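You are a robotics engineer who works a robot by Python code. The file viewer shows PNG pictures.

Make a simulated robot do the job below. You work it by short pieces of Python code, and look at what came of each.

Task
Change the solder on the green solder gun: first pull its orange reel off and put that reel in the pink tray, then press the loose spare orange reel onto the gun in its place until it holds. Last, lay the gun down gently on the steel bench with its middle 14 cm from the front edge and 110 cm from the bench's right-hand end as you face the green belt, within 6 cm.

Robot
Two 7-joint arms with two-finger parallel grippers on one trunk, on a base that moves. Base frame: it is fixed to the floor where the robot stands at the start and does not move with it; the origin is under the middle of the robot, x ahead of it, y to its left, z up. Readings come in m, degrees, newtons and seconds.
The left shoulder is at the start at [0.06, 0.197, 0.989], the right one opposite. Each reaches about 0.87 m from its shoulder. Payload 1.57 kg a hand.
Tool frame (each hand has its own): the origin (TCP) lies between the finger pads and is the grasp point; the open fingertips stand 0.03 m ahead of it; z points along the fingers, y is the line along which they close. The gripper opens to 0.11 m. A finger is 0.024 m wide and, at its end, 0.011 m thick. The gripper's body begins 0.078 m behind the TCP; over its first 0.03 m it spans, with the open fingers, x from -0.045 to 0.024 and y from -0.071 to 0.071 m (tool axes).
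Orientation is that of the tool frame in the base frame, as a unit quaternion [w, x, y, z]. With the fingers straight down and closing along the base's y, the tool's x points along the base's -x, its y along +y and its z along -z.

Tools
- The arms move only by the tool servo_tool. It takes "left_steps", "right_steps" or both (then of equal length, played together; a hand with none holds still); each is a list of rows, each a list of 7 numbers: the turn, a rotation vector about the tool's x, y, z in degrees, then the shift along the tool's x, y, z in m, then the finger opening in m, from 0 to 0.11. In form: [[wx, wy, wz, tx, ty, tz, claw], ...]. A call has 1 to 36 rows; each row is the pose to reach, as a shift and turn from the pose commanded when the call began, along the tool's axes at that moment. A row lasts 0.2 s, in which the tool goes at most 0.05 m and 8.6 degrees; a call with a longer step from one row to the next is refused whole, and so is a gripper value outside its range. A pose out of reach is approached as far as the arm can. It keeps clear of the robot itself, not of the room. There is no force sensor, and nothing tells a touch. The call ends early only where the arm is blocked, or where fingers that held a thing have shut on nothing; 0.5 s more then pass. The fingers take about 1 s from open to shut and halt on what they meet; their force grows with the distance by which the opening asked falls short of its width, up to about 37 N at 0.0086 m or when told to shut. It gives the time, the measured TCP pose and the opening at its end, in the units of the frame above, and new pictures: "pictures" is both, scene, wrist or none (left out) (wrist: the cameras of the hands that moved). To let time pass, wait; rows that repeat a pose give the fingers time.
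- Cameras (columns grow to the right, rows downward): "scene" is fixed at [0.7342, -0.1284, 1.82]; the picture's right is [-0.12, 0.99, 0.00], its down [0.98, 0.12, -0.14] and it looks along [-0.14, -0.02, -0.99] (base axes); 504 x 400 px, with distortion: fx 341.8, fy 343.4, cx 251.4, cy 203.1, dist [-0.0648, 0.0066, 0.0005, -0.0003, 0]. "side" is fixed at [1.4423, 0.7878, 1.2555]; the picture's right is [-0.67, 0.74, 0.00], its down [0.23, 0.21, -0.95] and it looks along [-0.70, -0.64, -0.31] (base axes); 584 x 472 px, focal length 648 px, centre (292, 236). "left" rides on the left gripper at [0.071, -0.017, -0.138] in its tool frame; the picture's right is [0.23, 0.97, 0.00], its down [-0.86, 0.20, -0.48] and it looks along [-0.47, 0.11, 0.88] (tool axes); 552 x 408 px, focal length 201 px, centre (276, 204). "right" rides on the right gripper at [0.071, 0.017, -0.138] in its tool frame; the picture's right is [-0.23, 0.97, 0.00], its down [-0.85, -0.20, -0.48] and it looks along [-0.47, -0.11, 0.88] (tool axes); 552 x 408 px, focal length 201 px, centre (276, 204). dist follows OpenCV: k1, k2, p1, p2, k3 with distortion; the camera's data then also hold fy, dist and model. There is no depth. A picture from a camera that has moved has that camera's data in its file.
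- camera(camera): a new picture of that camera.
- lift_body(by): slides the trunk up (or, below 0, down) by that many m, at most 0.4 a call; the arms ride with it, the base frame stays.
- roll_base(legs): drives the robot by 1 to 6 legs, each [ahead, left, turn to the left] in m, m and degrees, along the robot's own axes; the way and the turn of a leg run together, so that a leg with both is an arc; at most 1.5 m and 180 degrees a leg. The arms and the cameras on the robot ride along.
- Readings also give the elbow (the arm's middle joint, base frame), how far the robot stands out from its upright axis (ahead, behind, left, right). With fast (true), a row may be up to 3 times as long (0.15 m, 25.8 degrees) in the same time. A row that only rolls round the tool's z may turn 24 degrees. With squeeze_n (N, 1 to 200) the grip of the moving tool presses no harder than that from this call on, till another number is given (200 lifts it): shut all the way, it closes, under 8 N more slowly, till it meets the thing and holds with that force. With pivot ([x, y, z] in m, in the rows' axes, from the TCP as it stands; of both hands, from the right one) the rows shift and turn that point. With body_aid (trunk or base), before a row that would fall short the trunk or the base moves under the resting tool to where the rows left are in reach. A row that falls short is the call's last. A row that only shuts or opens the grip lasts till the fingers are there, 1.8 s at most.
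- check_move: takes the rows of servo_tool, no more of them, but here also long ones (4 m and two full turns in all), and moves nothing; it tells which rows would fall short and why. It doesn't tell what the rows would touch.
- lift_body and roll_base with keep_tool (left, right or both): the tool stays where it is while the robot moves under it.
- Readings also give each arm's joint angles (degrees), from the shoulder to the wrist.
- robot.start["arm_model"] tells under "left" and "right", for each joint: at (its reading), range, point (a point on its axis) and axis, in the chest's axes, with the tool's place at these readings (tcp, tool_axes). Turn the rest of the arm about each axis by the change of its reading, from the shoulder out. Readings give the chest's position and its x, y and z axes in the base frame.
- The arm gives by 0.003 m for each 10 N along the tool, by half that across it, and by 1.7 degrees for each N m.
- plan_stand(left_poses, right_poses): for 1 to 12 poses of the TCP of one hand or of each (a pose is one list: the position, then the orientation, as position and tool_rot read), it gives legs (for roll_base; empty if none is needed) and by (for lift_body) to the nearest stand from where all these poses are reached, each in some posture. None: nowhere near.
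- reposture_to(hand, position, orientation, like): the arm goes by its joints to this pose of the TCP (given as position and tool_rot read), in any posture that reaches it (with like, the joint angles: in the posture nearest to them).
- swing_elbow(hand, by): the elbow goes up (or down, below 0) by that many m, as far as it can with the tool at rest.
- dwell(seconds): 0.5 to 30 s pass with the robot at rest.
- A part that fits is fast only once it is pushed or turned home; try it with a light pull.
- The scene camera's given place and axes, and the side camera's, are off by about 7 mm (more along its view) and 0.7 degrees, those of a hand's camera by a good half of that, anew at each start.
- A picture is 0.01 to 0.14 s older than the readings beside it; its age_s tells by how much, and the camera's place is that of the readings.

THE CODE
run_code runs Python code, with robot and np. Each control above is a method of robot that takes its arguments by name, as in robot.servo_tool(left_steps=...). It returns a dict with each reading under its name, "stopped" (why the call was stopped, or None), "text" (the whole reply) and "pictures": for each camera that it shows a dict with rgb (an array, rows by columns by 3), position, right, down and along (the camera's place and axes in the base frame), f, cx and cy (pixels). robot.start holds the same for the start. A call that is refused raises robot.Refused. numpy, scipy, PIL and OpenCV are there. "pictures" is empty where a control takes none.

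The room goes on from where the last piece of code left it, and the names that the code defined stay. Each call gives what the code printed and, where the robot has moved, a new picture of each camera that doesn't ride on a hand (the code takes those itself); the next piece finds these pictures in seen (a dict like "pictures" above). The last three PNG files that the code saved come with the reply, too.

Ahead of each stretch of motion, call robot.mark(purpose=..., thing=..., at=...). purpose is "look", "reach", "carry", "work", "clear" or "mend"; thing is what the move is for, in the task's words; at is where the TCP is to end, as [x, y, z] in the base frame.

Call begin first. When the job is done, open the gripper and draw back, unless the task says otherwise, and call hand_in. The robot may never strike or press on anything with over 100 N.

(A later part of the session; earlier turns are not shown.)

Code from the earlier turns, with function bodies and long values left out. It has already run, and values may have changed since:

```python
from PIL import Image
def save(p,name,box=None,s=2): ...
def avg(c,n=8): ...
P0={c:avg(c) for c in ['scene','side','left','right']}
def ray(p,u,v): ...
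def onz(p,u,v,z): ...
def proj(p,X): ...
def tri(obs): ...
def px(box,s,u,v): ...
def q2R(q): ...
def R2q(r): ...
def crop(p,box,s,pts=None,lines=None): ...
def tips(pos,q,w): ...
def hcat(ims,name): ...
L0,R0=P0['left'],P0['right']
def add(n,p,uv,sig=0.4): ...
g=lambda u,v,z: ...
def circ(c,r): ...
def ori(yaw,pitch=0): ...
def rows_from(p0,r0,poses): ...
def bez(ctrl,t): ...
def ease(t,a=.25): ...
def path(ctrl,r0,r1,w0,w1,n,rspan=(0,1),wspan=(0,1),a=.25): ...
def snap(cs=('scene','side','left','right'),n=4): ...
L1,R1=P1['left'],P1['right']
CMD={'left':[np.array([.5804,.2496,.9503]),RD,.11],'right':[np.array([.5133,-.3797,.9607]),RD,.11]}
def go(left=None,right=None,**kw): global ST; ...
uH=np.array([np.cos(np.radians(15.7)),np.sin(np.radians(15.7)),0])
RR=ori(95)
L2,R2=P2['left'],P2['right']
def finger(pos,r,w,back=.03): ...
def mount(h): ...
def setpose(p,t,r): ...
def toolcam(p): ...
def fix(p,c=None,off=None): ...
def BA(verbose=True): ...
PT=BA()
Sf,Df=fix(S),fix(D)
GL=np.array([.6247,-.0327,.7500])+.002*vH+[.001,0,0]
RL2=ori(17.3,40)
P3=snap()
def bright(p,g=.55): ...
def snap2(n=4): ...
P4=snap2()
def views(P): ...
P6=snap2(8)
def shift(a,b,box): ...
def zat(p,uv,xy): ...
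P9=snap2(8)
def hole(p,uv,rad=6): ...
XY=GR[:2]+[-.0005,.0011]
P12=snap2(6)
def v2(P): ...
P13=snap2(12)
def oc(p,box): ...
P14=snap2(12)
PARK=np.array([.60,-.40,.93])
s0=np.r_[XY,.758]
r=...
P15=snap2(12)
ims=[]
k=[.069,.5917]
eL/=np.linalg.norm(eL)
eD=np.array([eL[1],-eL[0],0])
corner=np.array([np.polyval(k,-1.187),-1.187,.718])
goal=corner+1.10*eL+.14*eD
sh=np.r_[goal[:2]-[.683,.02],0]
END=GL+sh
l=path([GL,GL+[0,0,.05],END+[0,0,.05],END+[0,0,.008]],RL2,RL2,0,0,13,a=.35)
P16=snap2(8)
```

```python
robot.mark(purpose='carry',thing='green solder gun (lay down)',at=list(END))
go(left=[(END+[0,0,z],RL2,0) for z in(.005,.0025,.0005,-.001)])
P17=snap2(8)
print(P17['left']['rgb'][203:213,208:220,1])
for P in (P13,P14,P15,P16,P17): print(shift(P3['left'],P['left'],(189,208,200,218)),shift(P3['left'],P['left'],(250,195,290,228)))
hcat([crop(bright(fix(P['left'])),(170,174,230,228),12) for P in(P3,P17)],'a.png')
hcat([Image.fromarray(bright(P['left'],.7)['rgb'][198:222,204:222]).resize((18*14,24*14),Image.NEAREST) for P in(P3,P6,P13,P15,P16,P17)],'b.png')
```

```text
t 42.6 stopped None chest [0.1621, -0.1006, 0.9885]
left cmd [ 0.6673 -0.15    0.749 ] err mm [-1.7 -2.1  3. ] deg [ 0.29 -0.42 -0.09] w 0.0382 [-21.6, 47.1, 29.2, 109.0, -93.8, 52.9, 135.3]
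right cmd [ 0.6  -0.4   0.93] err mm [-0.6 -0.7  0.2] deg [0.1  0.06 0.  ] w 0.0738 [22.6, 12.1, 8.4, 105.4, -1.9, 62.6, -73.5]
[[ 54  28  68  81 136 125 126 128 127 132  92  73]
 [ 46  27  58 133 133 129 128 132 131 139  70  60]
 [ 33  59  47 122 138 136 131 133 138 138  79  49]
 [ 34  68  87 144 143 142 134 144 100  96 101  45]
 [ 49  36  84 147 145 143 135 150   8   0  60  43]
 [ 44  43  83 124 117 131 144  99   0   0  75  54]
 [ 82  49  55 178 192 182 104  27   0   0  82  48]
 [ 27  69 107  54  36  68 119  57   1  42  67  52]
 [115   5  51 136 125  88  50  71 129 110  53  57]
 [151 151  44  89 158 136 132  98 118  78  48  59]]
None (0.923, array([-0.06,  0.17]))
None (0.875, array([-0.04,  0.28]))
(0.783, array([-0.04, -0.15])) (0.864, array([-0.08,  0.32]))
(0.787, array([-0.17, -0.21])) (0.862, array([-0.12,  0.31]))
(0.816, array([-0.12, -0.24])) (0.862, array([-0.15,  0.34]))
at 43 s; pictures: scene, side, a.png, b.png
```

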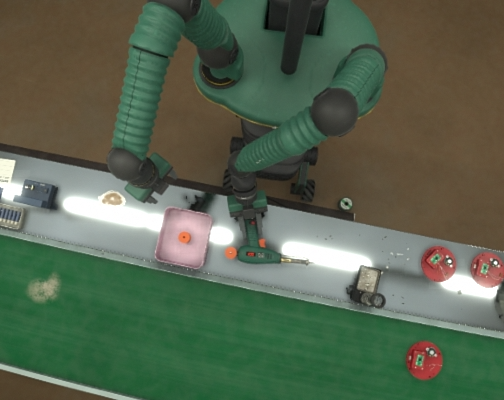

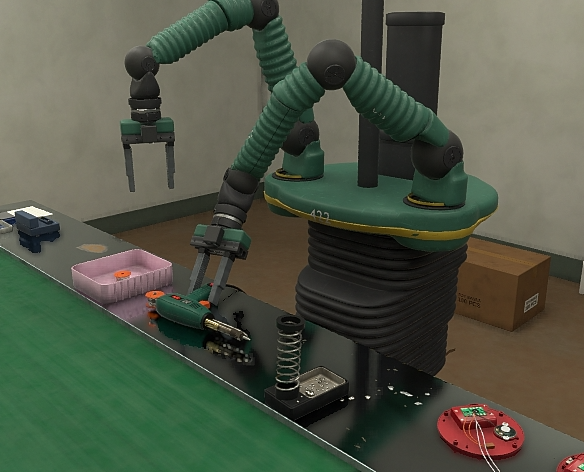

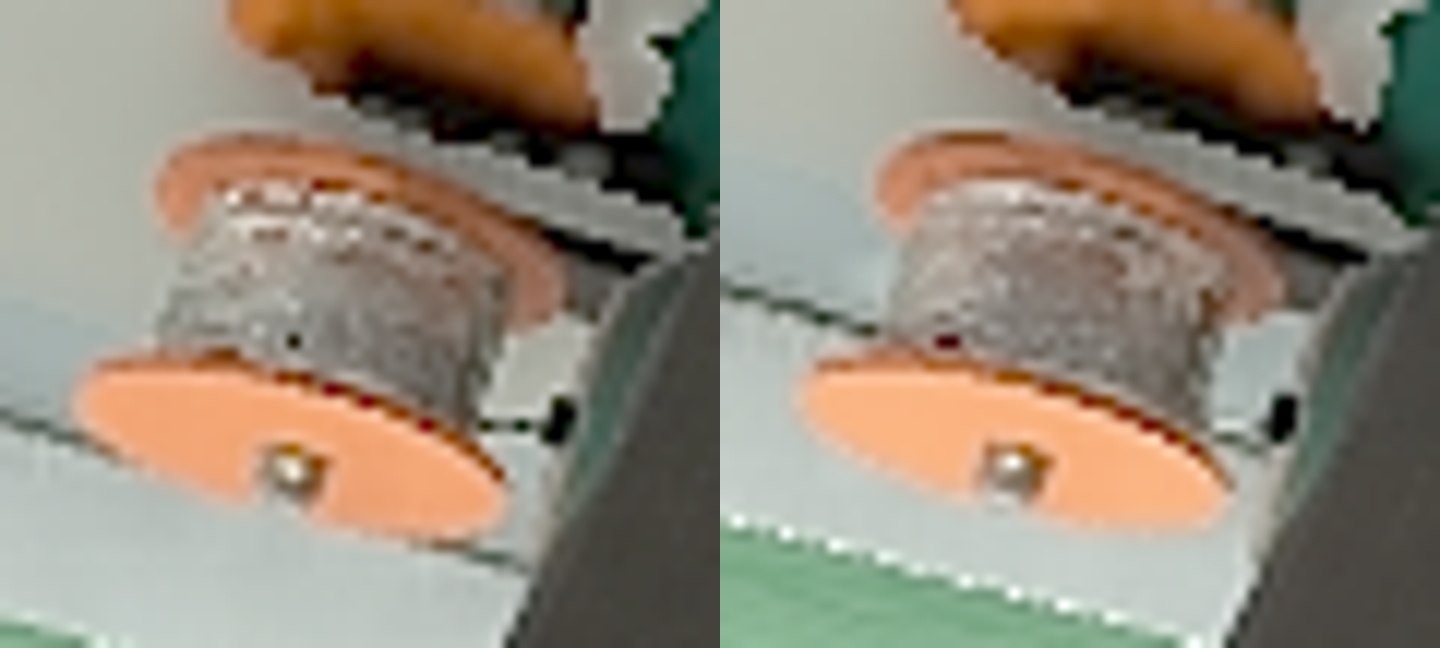

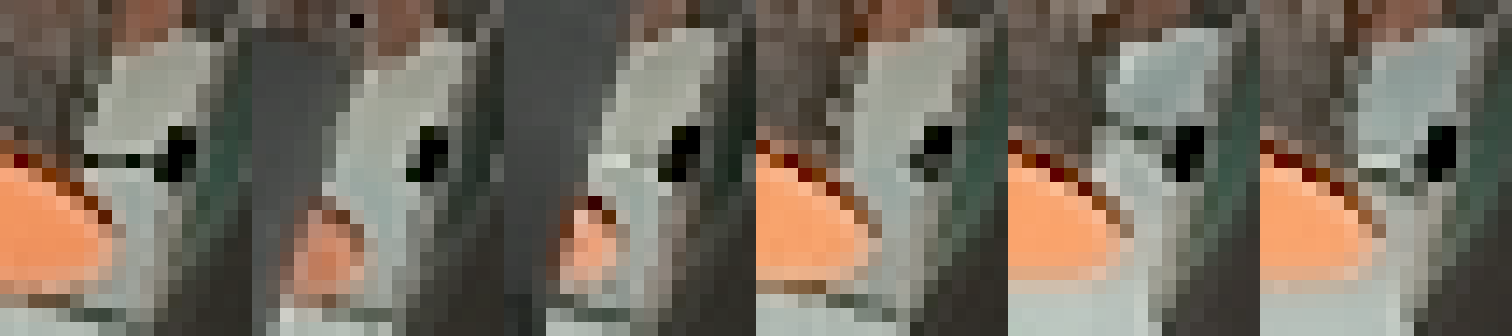

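```python
print(P17['left']['rgb'][190:205,155:182,1])
gm=lambda p:(lambda im:((im[...,1]-im[...,0]>18)&(im[...,2]-im[...,0]>8)))(p['rgb'].astype(int))
crop(fix(P17['scene']),(195,190,335,290),8,lines=[circ(np.r_[goal[:2],.74],.06)],pts=[np.r_[goal[:2],.74]]+[PT[n]+sh for n in('reel','disp','tip')]).save('a.png')
```

```text
[[130 131 131 128 130 131 132 133 132 134 134 136 136 136 137 137 138 138
  138 138 138 137 136 135 134 130 138]
 [108 122 130 128 130 131 128 128 130 130 131 132 133 134 134 135 136 136
  138 137 138 136 136 135 134 133 128]
 [111 121 132 118 116 129 127 130 129 125 127 128 130 131 132 133 134 134
  136 136 136 135 135 134 134 133 131]
 [ 32  40  71 121 130 128 115 106 124 126 128 129 129 128 128 129 131 132
  133 134 134 134 134 133 133 132 132]
 [137 101  55  28  31  69 109 124 120 114 103 122 128 128 128 129 128 128
  129 131 132 132 132 132 132 131 130]
 [154 149 158 118 118  67  28  29  51 104 107 119 130 117 115 128 126 127
  129 126 128 128 130 130 132 135 138]
 [144 155 136 147 159 138 112 128  92  26  34  34  64 122 130 126 114 106
  126 128 129 129 129 128 131 138 144]
 [146 156 140 146 160 137 150 152 137 117 150  96  43  17  25  69 118 123
  119 117 107 118 130 128 129 136 145]
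 [156 151 148 141 155 133 141 143 136 149 151 143 152  95 113  62  27  31
   54 103 112 122 130 119 119 132 138]
 [154 156 154 150 155 143 141 144 136 144 146 152 143 142 155 134 110 125
   94  41  37  30  57 122 131 130 120]
 [155 155 156 153 151 150 149 154 148 148 149 151 145 140 154 138 150 156
  140 114 156  95  53  13  37  69 122]
 [156 156 155 154 153 152 152 155 154 154 152 153 149 142 154 139 146 155
  144 152 152 152 148 106 124  79  36]
 [155 155 154 154 154 152 153 152 153 155 154 155 154 150 154 150 147 154
  144 146 141 161 138 144 168 141 117]
 [162 162 161 160 160 158 158 158 158 158 158 160 158 155 156 156 153 160
  152 150 144 160 135 143 128 133 114]
 [165 166 164 165 163 164 164 164 162 162 162 162 163 162 163 163 159 158
  158 157 153 155 137  68  66  51  78]]
at 43 s; pictures: a.png
```

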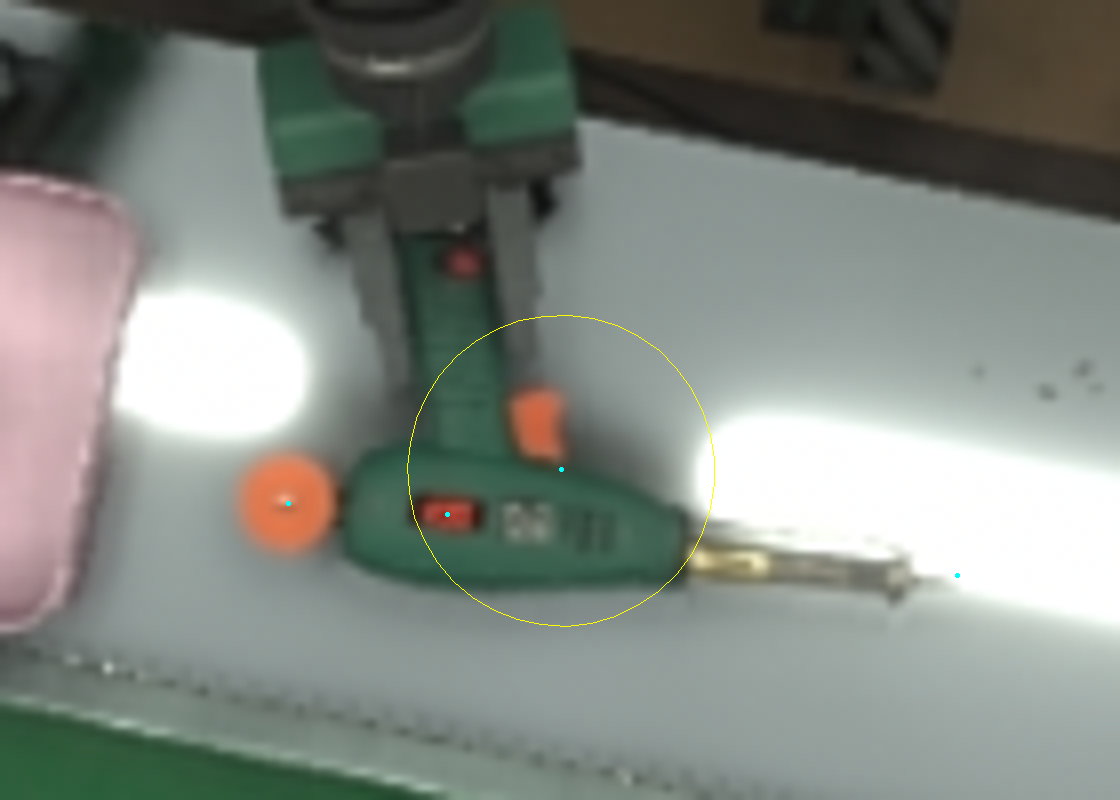

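```python
PL=np.array([.60,.06,.93])
robot.mark(purpose='clear',thing='green solder gun',at=list(PL))
e0=CMD['left'][0]
l=[(e0,RL2,.044),(e0,RL2,.058)]+path([e0,e0-.02*uH+[0,0,.08],e0-.04*uH+[0,0,.16],PL],RL2,ori(10,25),.058,.08,12,rspan=(.25,1),a=.3)
go(left=l)
P18=snap2(8)
Sx,Dx=fix(P18['scene']),fix(P18['side'])
q=[PT[n]+sh for n in('reel','disp','tip','switch')]
crop(Sx,(145,190,335,290),7,lines=[circ(np.r_[goal[:2],.74],.06)],pts=[np.r_[goal[:2],.74]]+q).save('a.png')
crop(Dx,(60,230,300,370),6,pts=q).save('b.png')
hcat([Image.fromarray(np.clip(3*np.abs(P18[c]['rgb'].astype(int)-P0[c]['rgb']),0,255).astype(np.uint8)) for c in('scene','side')]+[Image.fromarray(P18['left']['rgb'])],'c.png')
```

```text
t 46.4 stopped None chest [0.1617, -0.0998, 0.9883]
left cmd [0.6  0.06 0.93] err mm [-1.3 -0.9  2.6] deg [-0.21  0.06 -0.06] w 0.0788 [19.3, -6.0, 29.0, 130.2, -10.1, 31.8, 27.9]
right cmd [ 0.6  -0.4   0.93] err mm [-0.7  0.1  0.4] deg [0.1  0.06 0.  ] w 0.0738 [22.6, 12.1, 8.4, 105.5, -1.9, 62.6, -73.5]
at 46 s; pictures: scene, side, a.png, b.png, c.png
```

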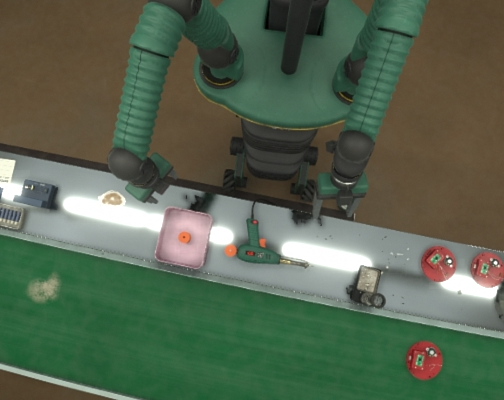

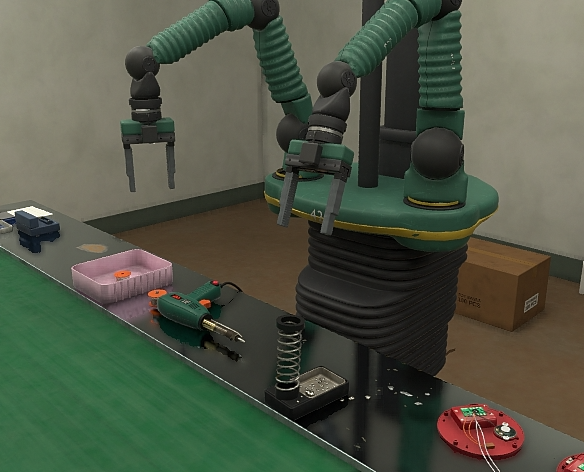

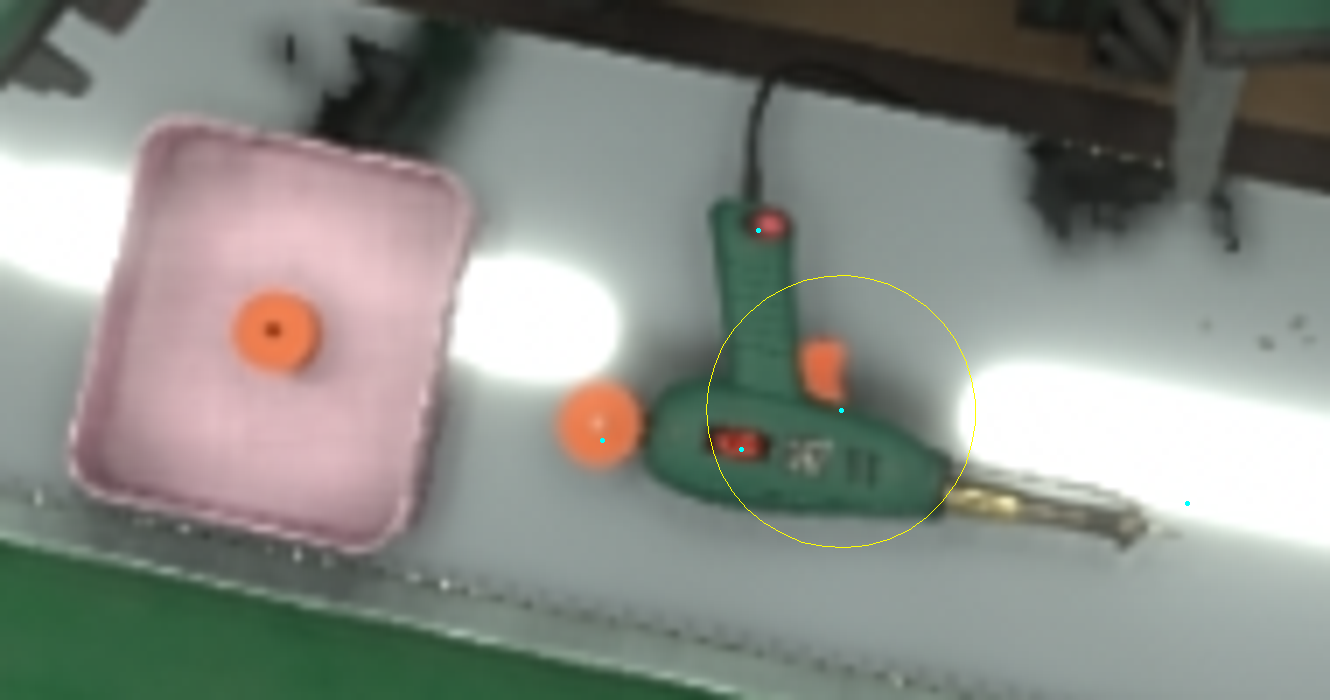

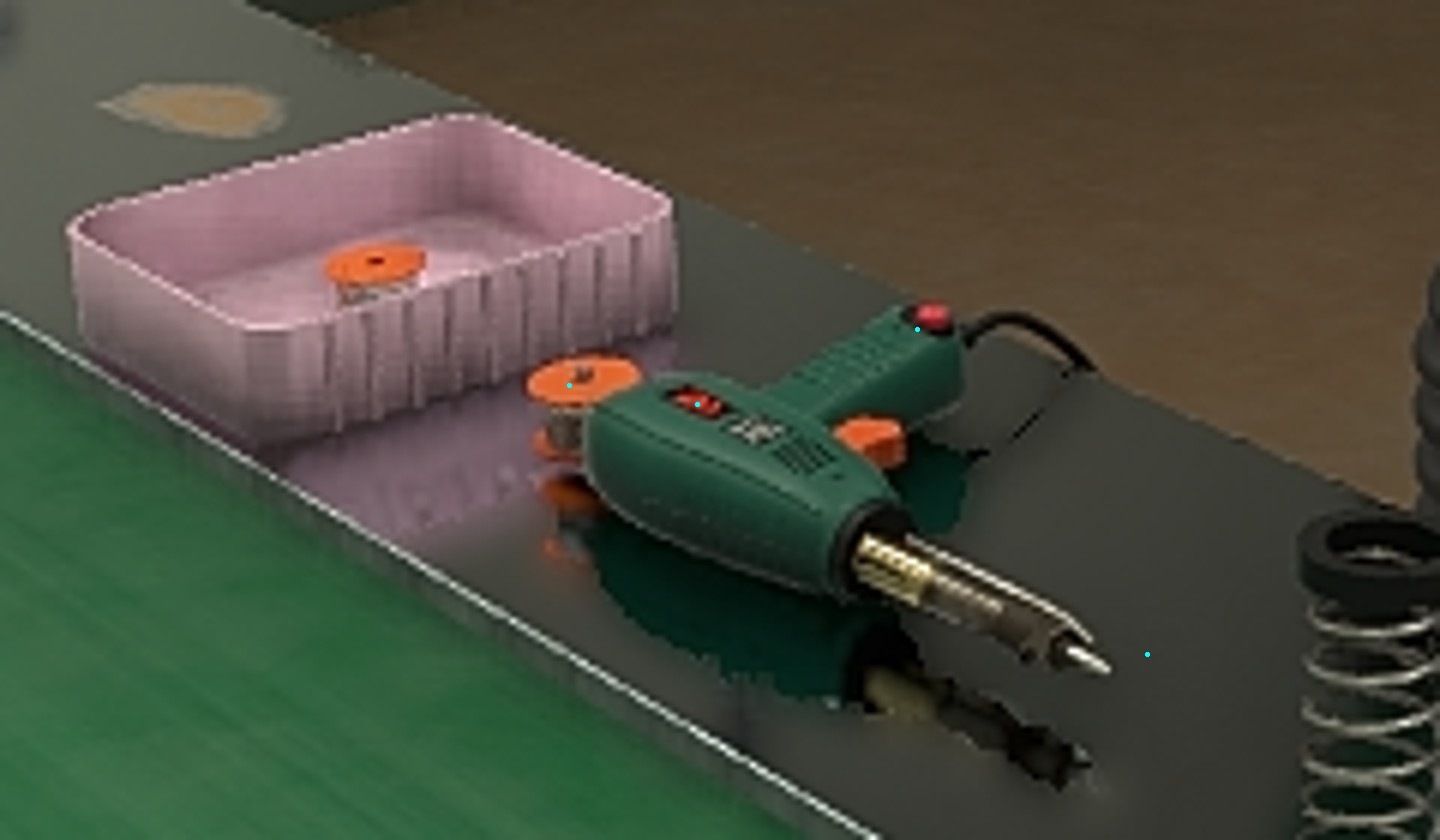

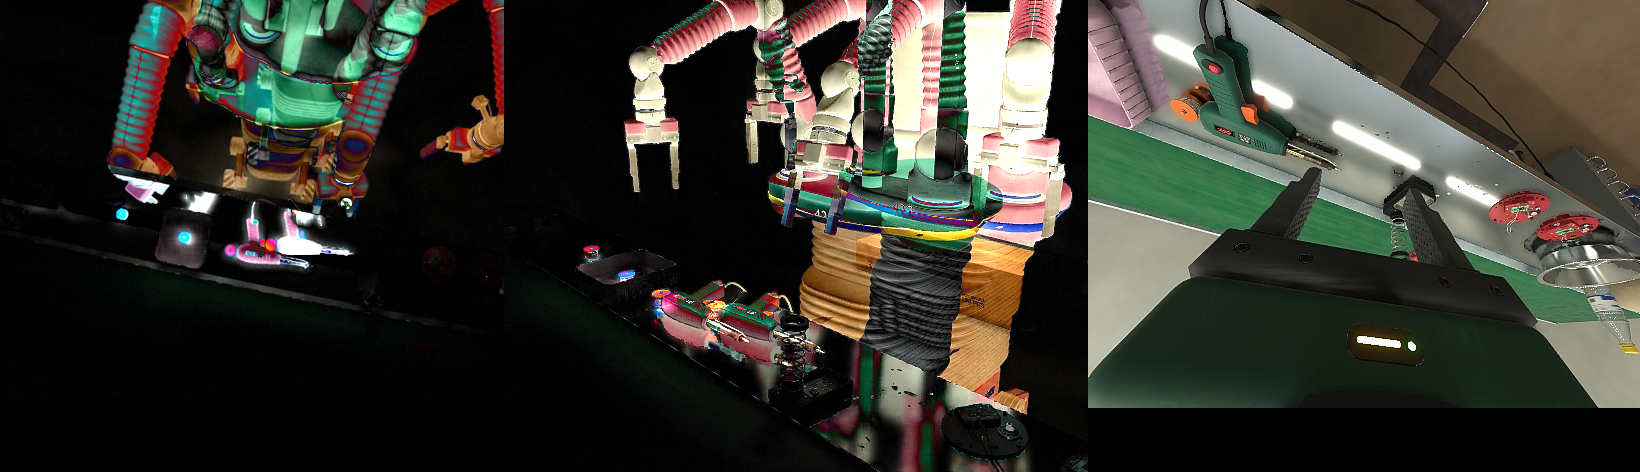

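```python
robot.dwell(seconds=2)
P19=snap2(8)
print(shift(P18['side'],P19['side'],(205,315,250,345)),shift(P18['side'],P19['side'],(145,285,200,320)),shift(P18['scene'],P19['scene'],(222,215,285,268)))
hcat([crop(bright(fix(P19['left']),.8),(70,30,210,165),7),crop(bright(fix(L1),.8),(60,100,170,205),6)],'a.png')
for n,a,b in[('reel',(599,424),(583,378)),('disp',(738,443),(697,403)),('tip',(1182,536),(1111,669)),('switch',(768,224),(931,316))]:
    X,e=tri([(Sx,*px((145,190),7,*a)),(Dx,*px((60,230),6,*b))]);print(n,X,'from front',(X-corner)@eD,'from end',(X-corner)@eL)
for n,a in dict(butt=(715,200),far=(900,518),rear=(556,424),bodymid=(795,452)).items():
    X=onz(Sx,*px((145,190),7,*a),.74);print(n,(X-corner)@eD,(X-corner)@eL)
```

```text
(1.0, array([-0., -0.])) (1.0, array([0., 0.])) (1.0, array([ 0., -0.]))
reel [ 0.745  -0.2049  0.7492] from front 0.16702201746437192 from end 0.9959149101947212
disp [ 0.7454 -0.1432  0.7584] from front 0.1631965635246068 from end 1.0575765636470456
tip [0.7597 0.058  0.7396] from front 0.16358042241397747 from end 1.2592257659686132
switch [ 0.6485 -0.1424  0.7583] from front 0.06646863454910734 from end 1.0516806249802777
butt 0.05913366395846045 1.0258716659617908
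far 0.18083346902605224 1.134699889600332
rear 0.17103566557819438 0.9764741908503435
bodymid 0.16176820550237786 1.083339035550829
at 48 s; pictures: scene, side, a.png
```

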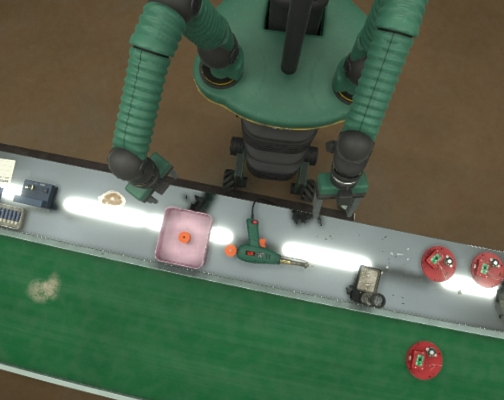

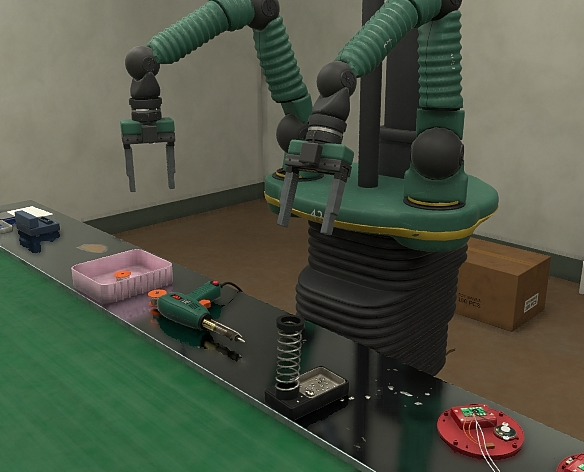

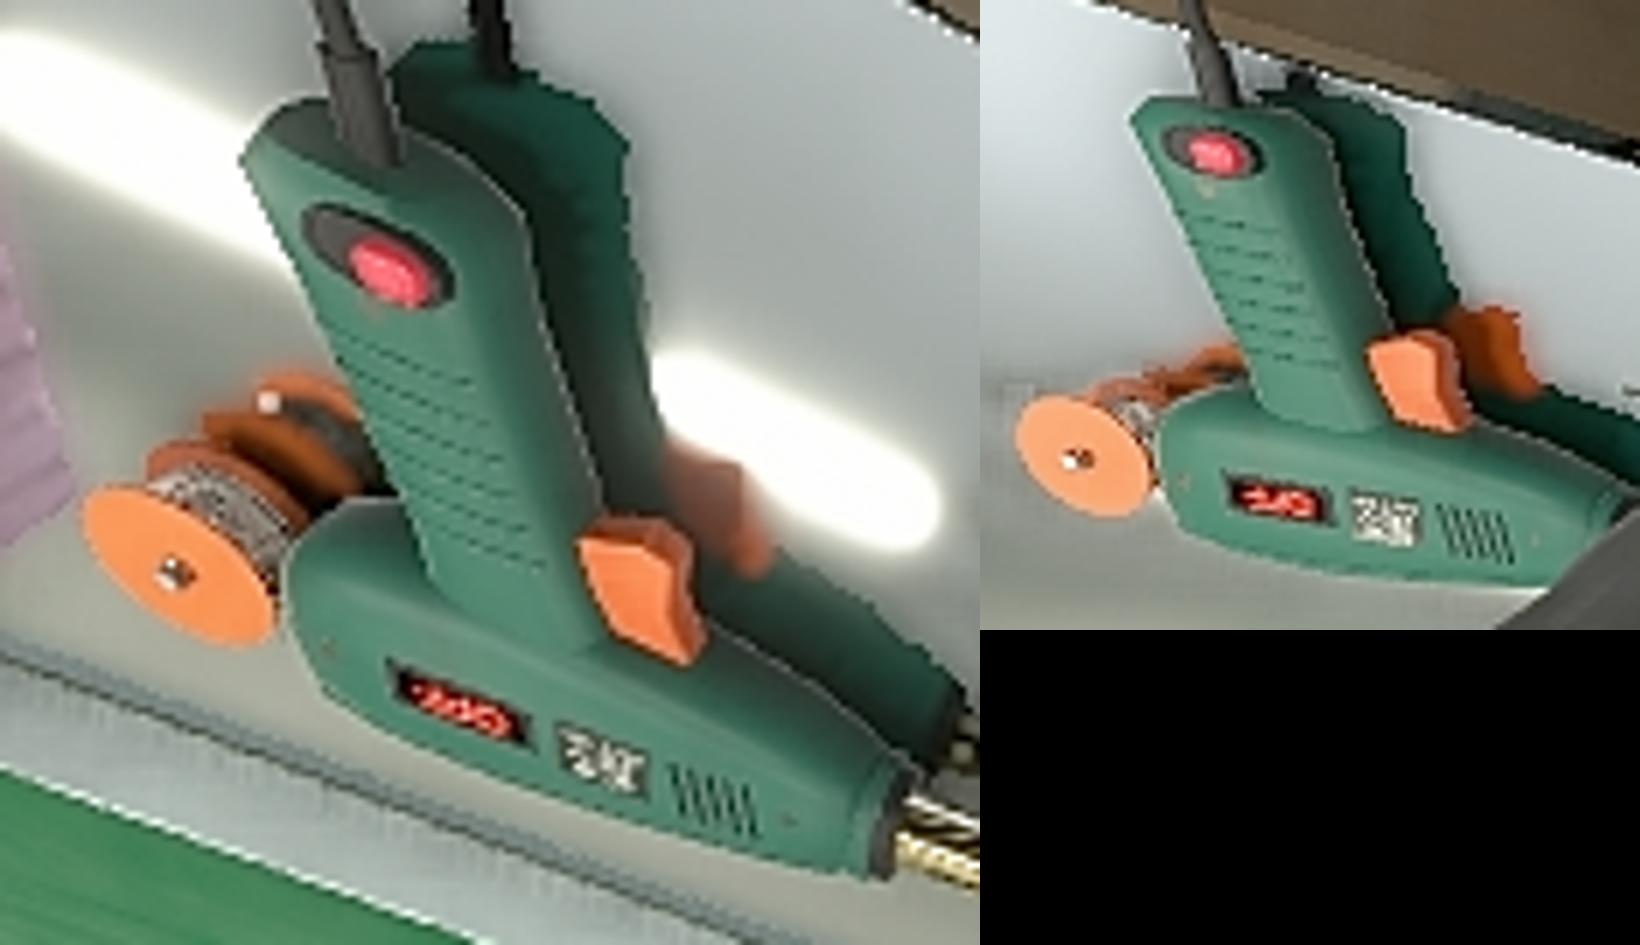

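Request:
hand_in()

```text
Handed in.
```

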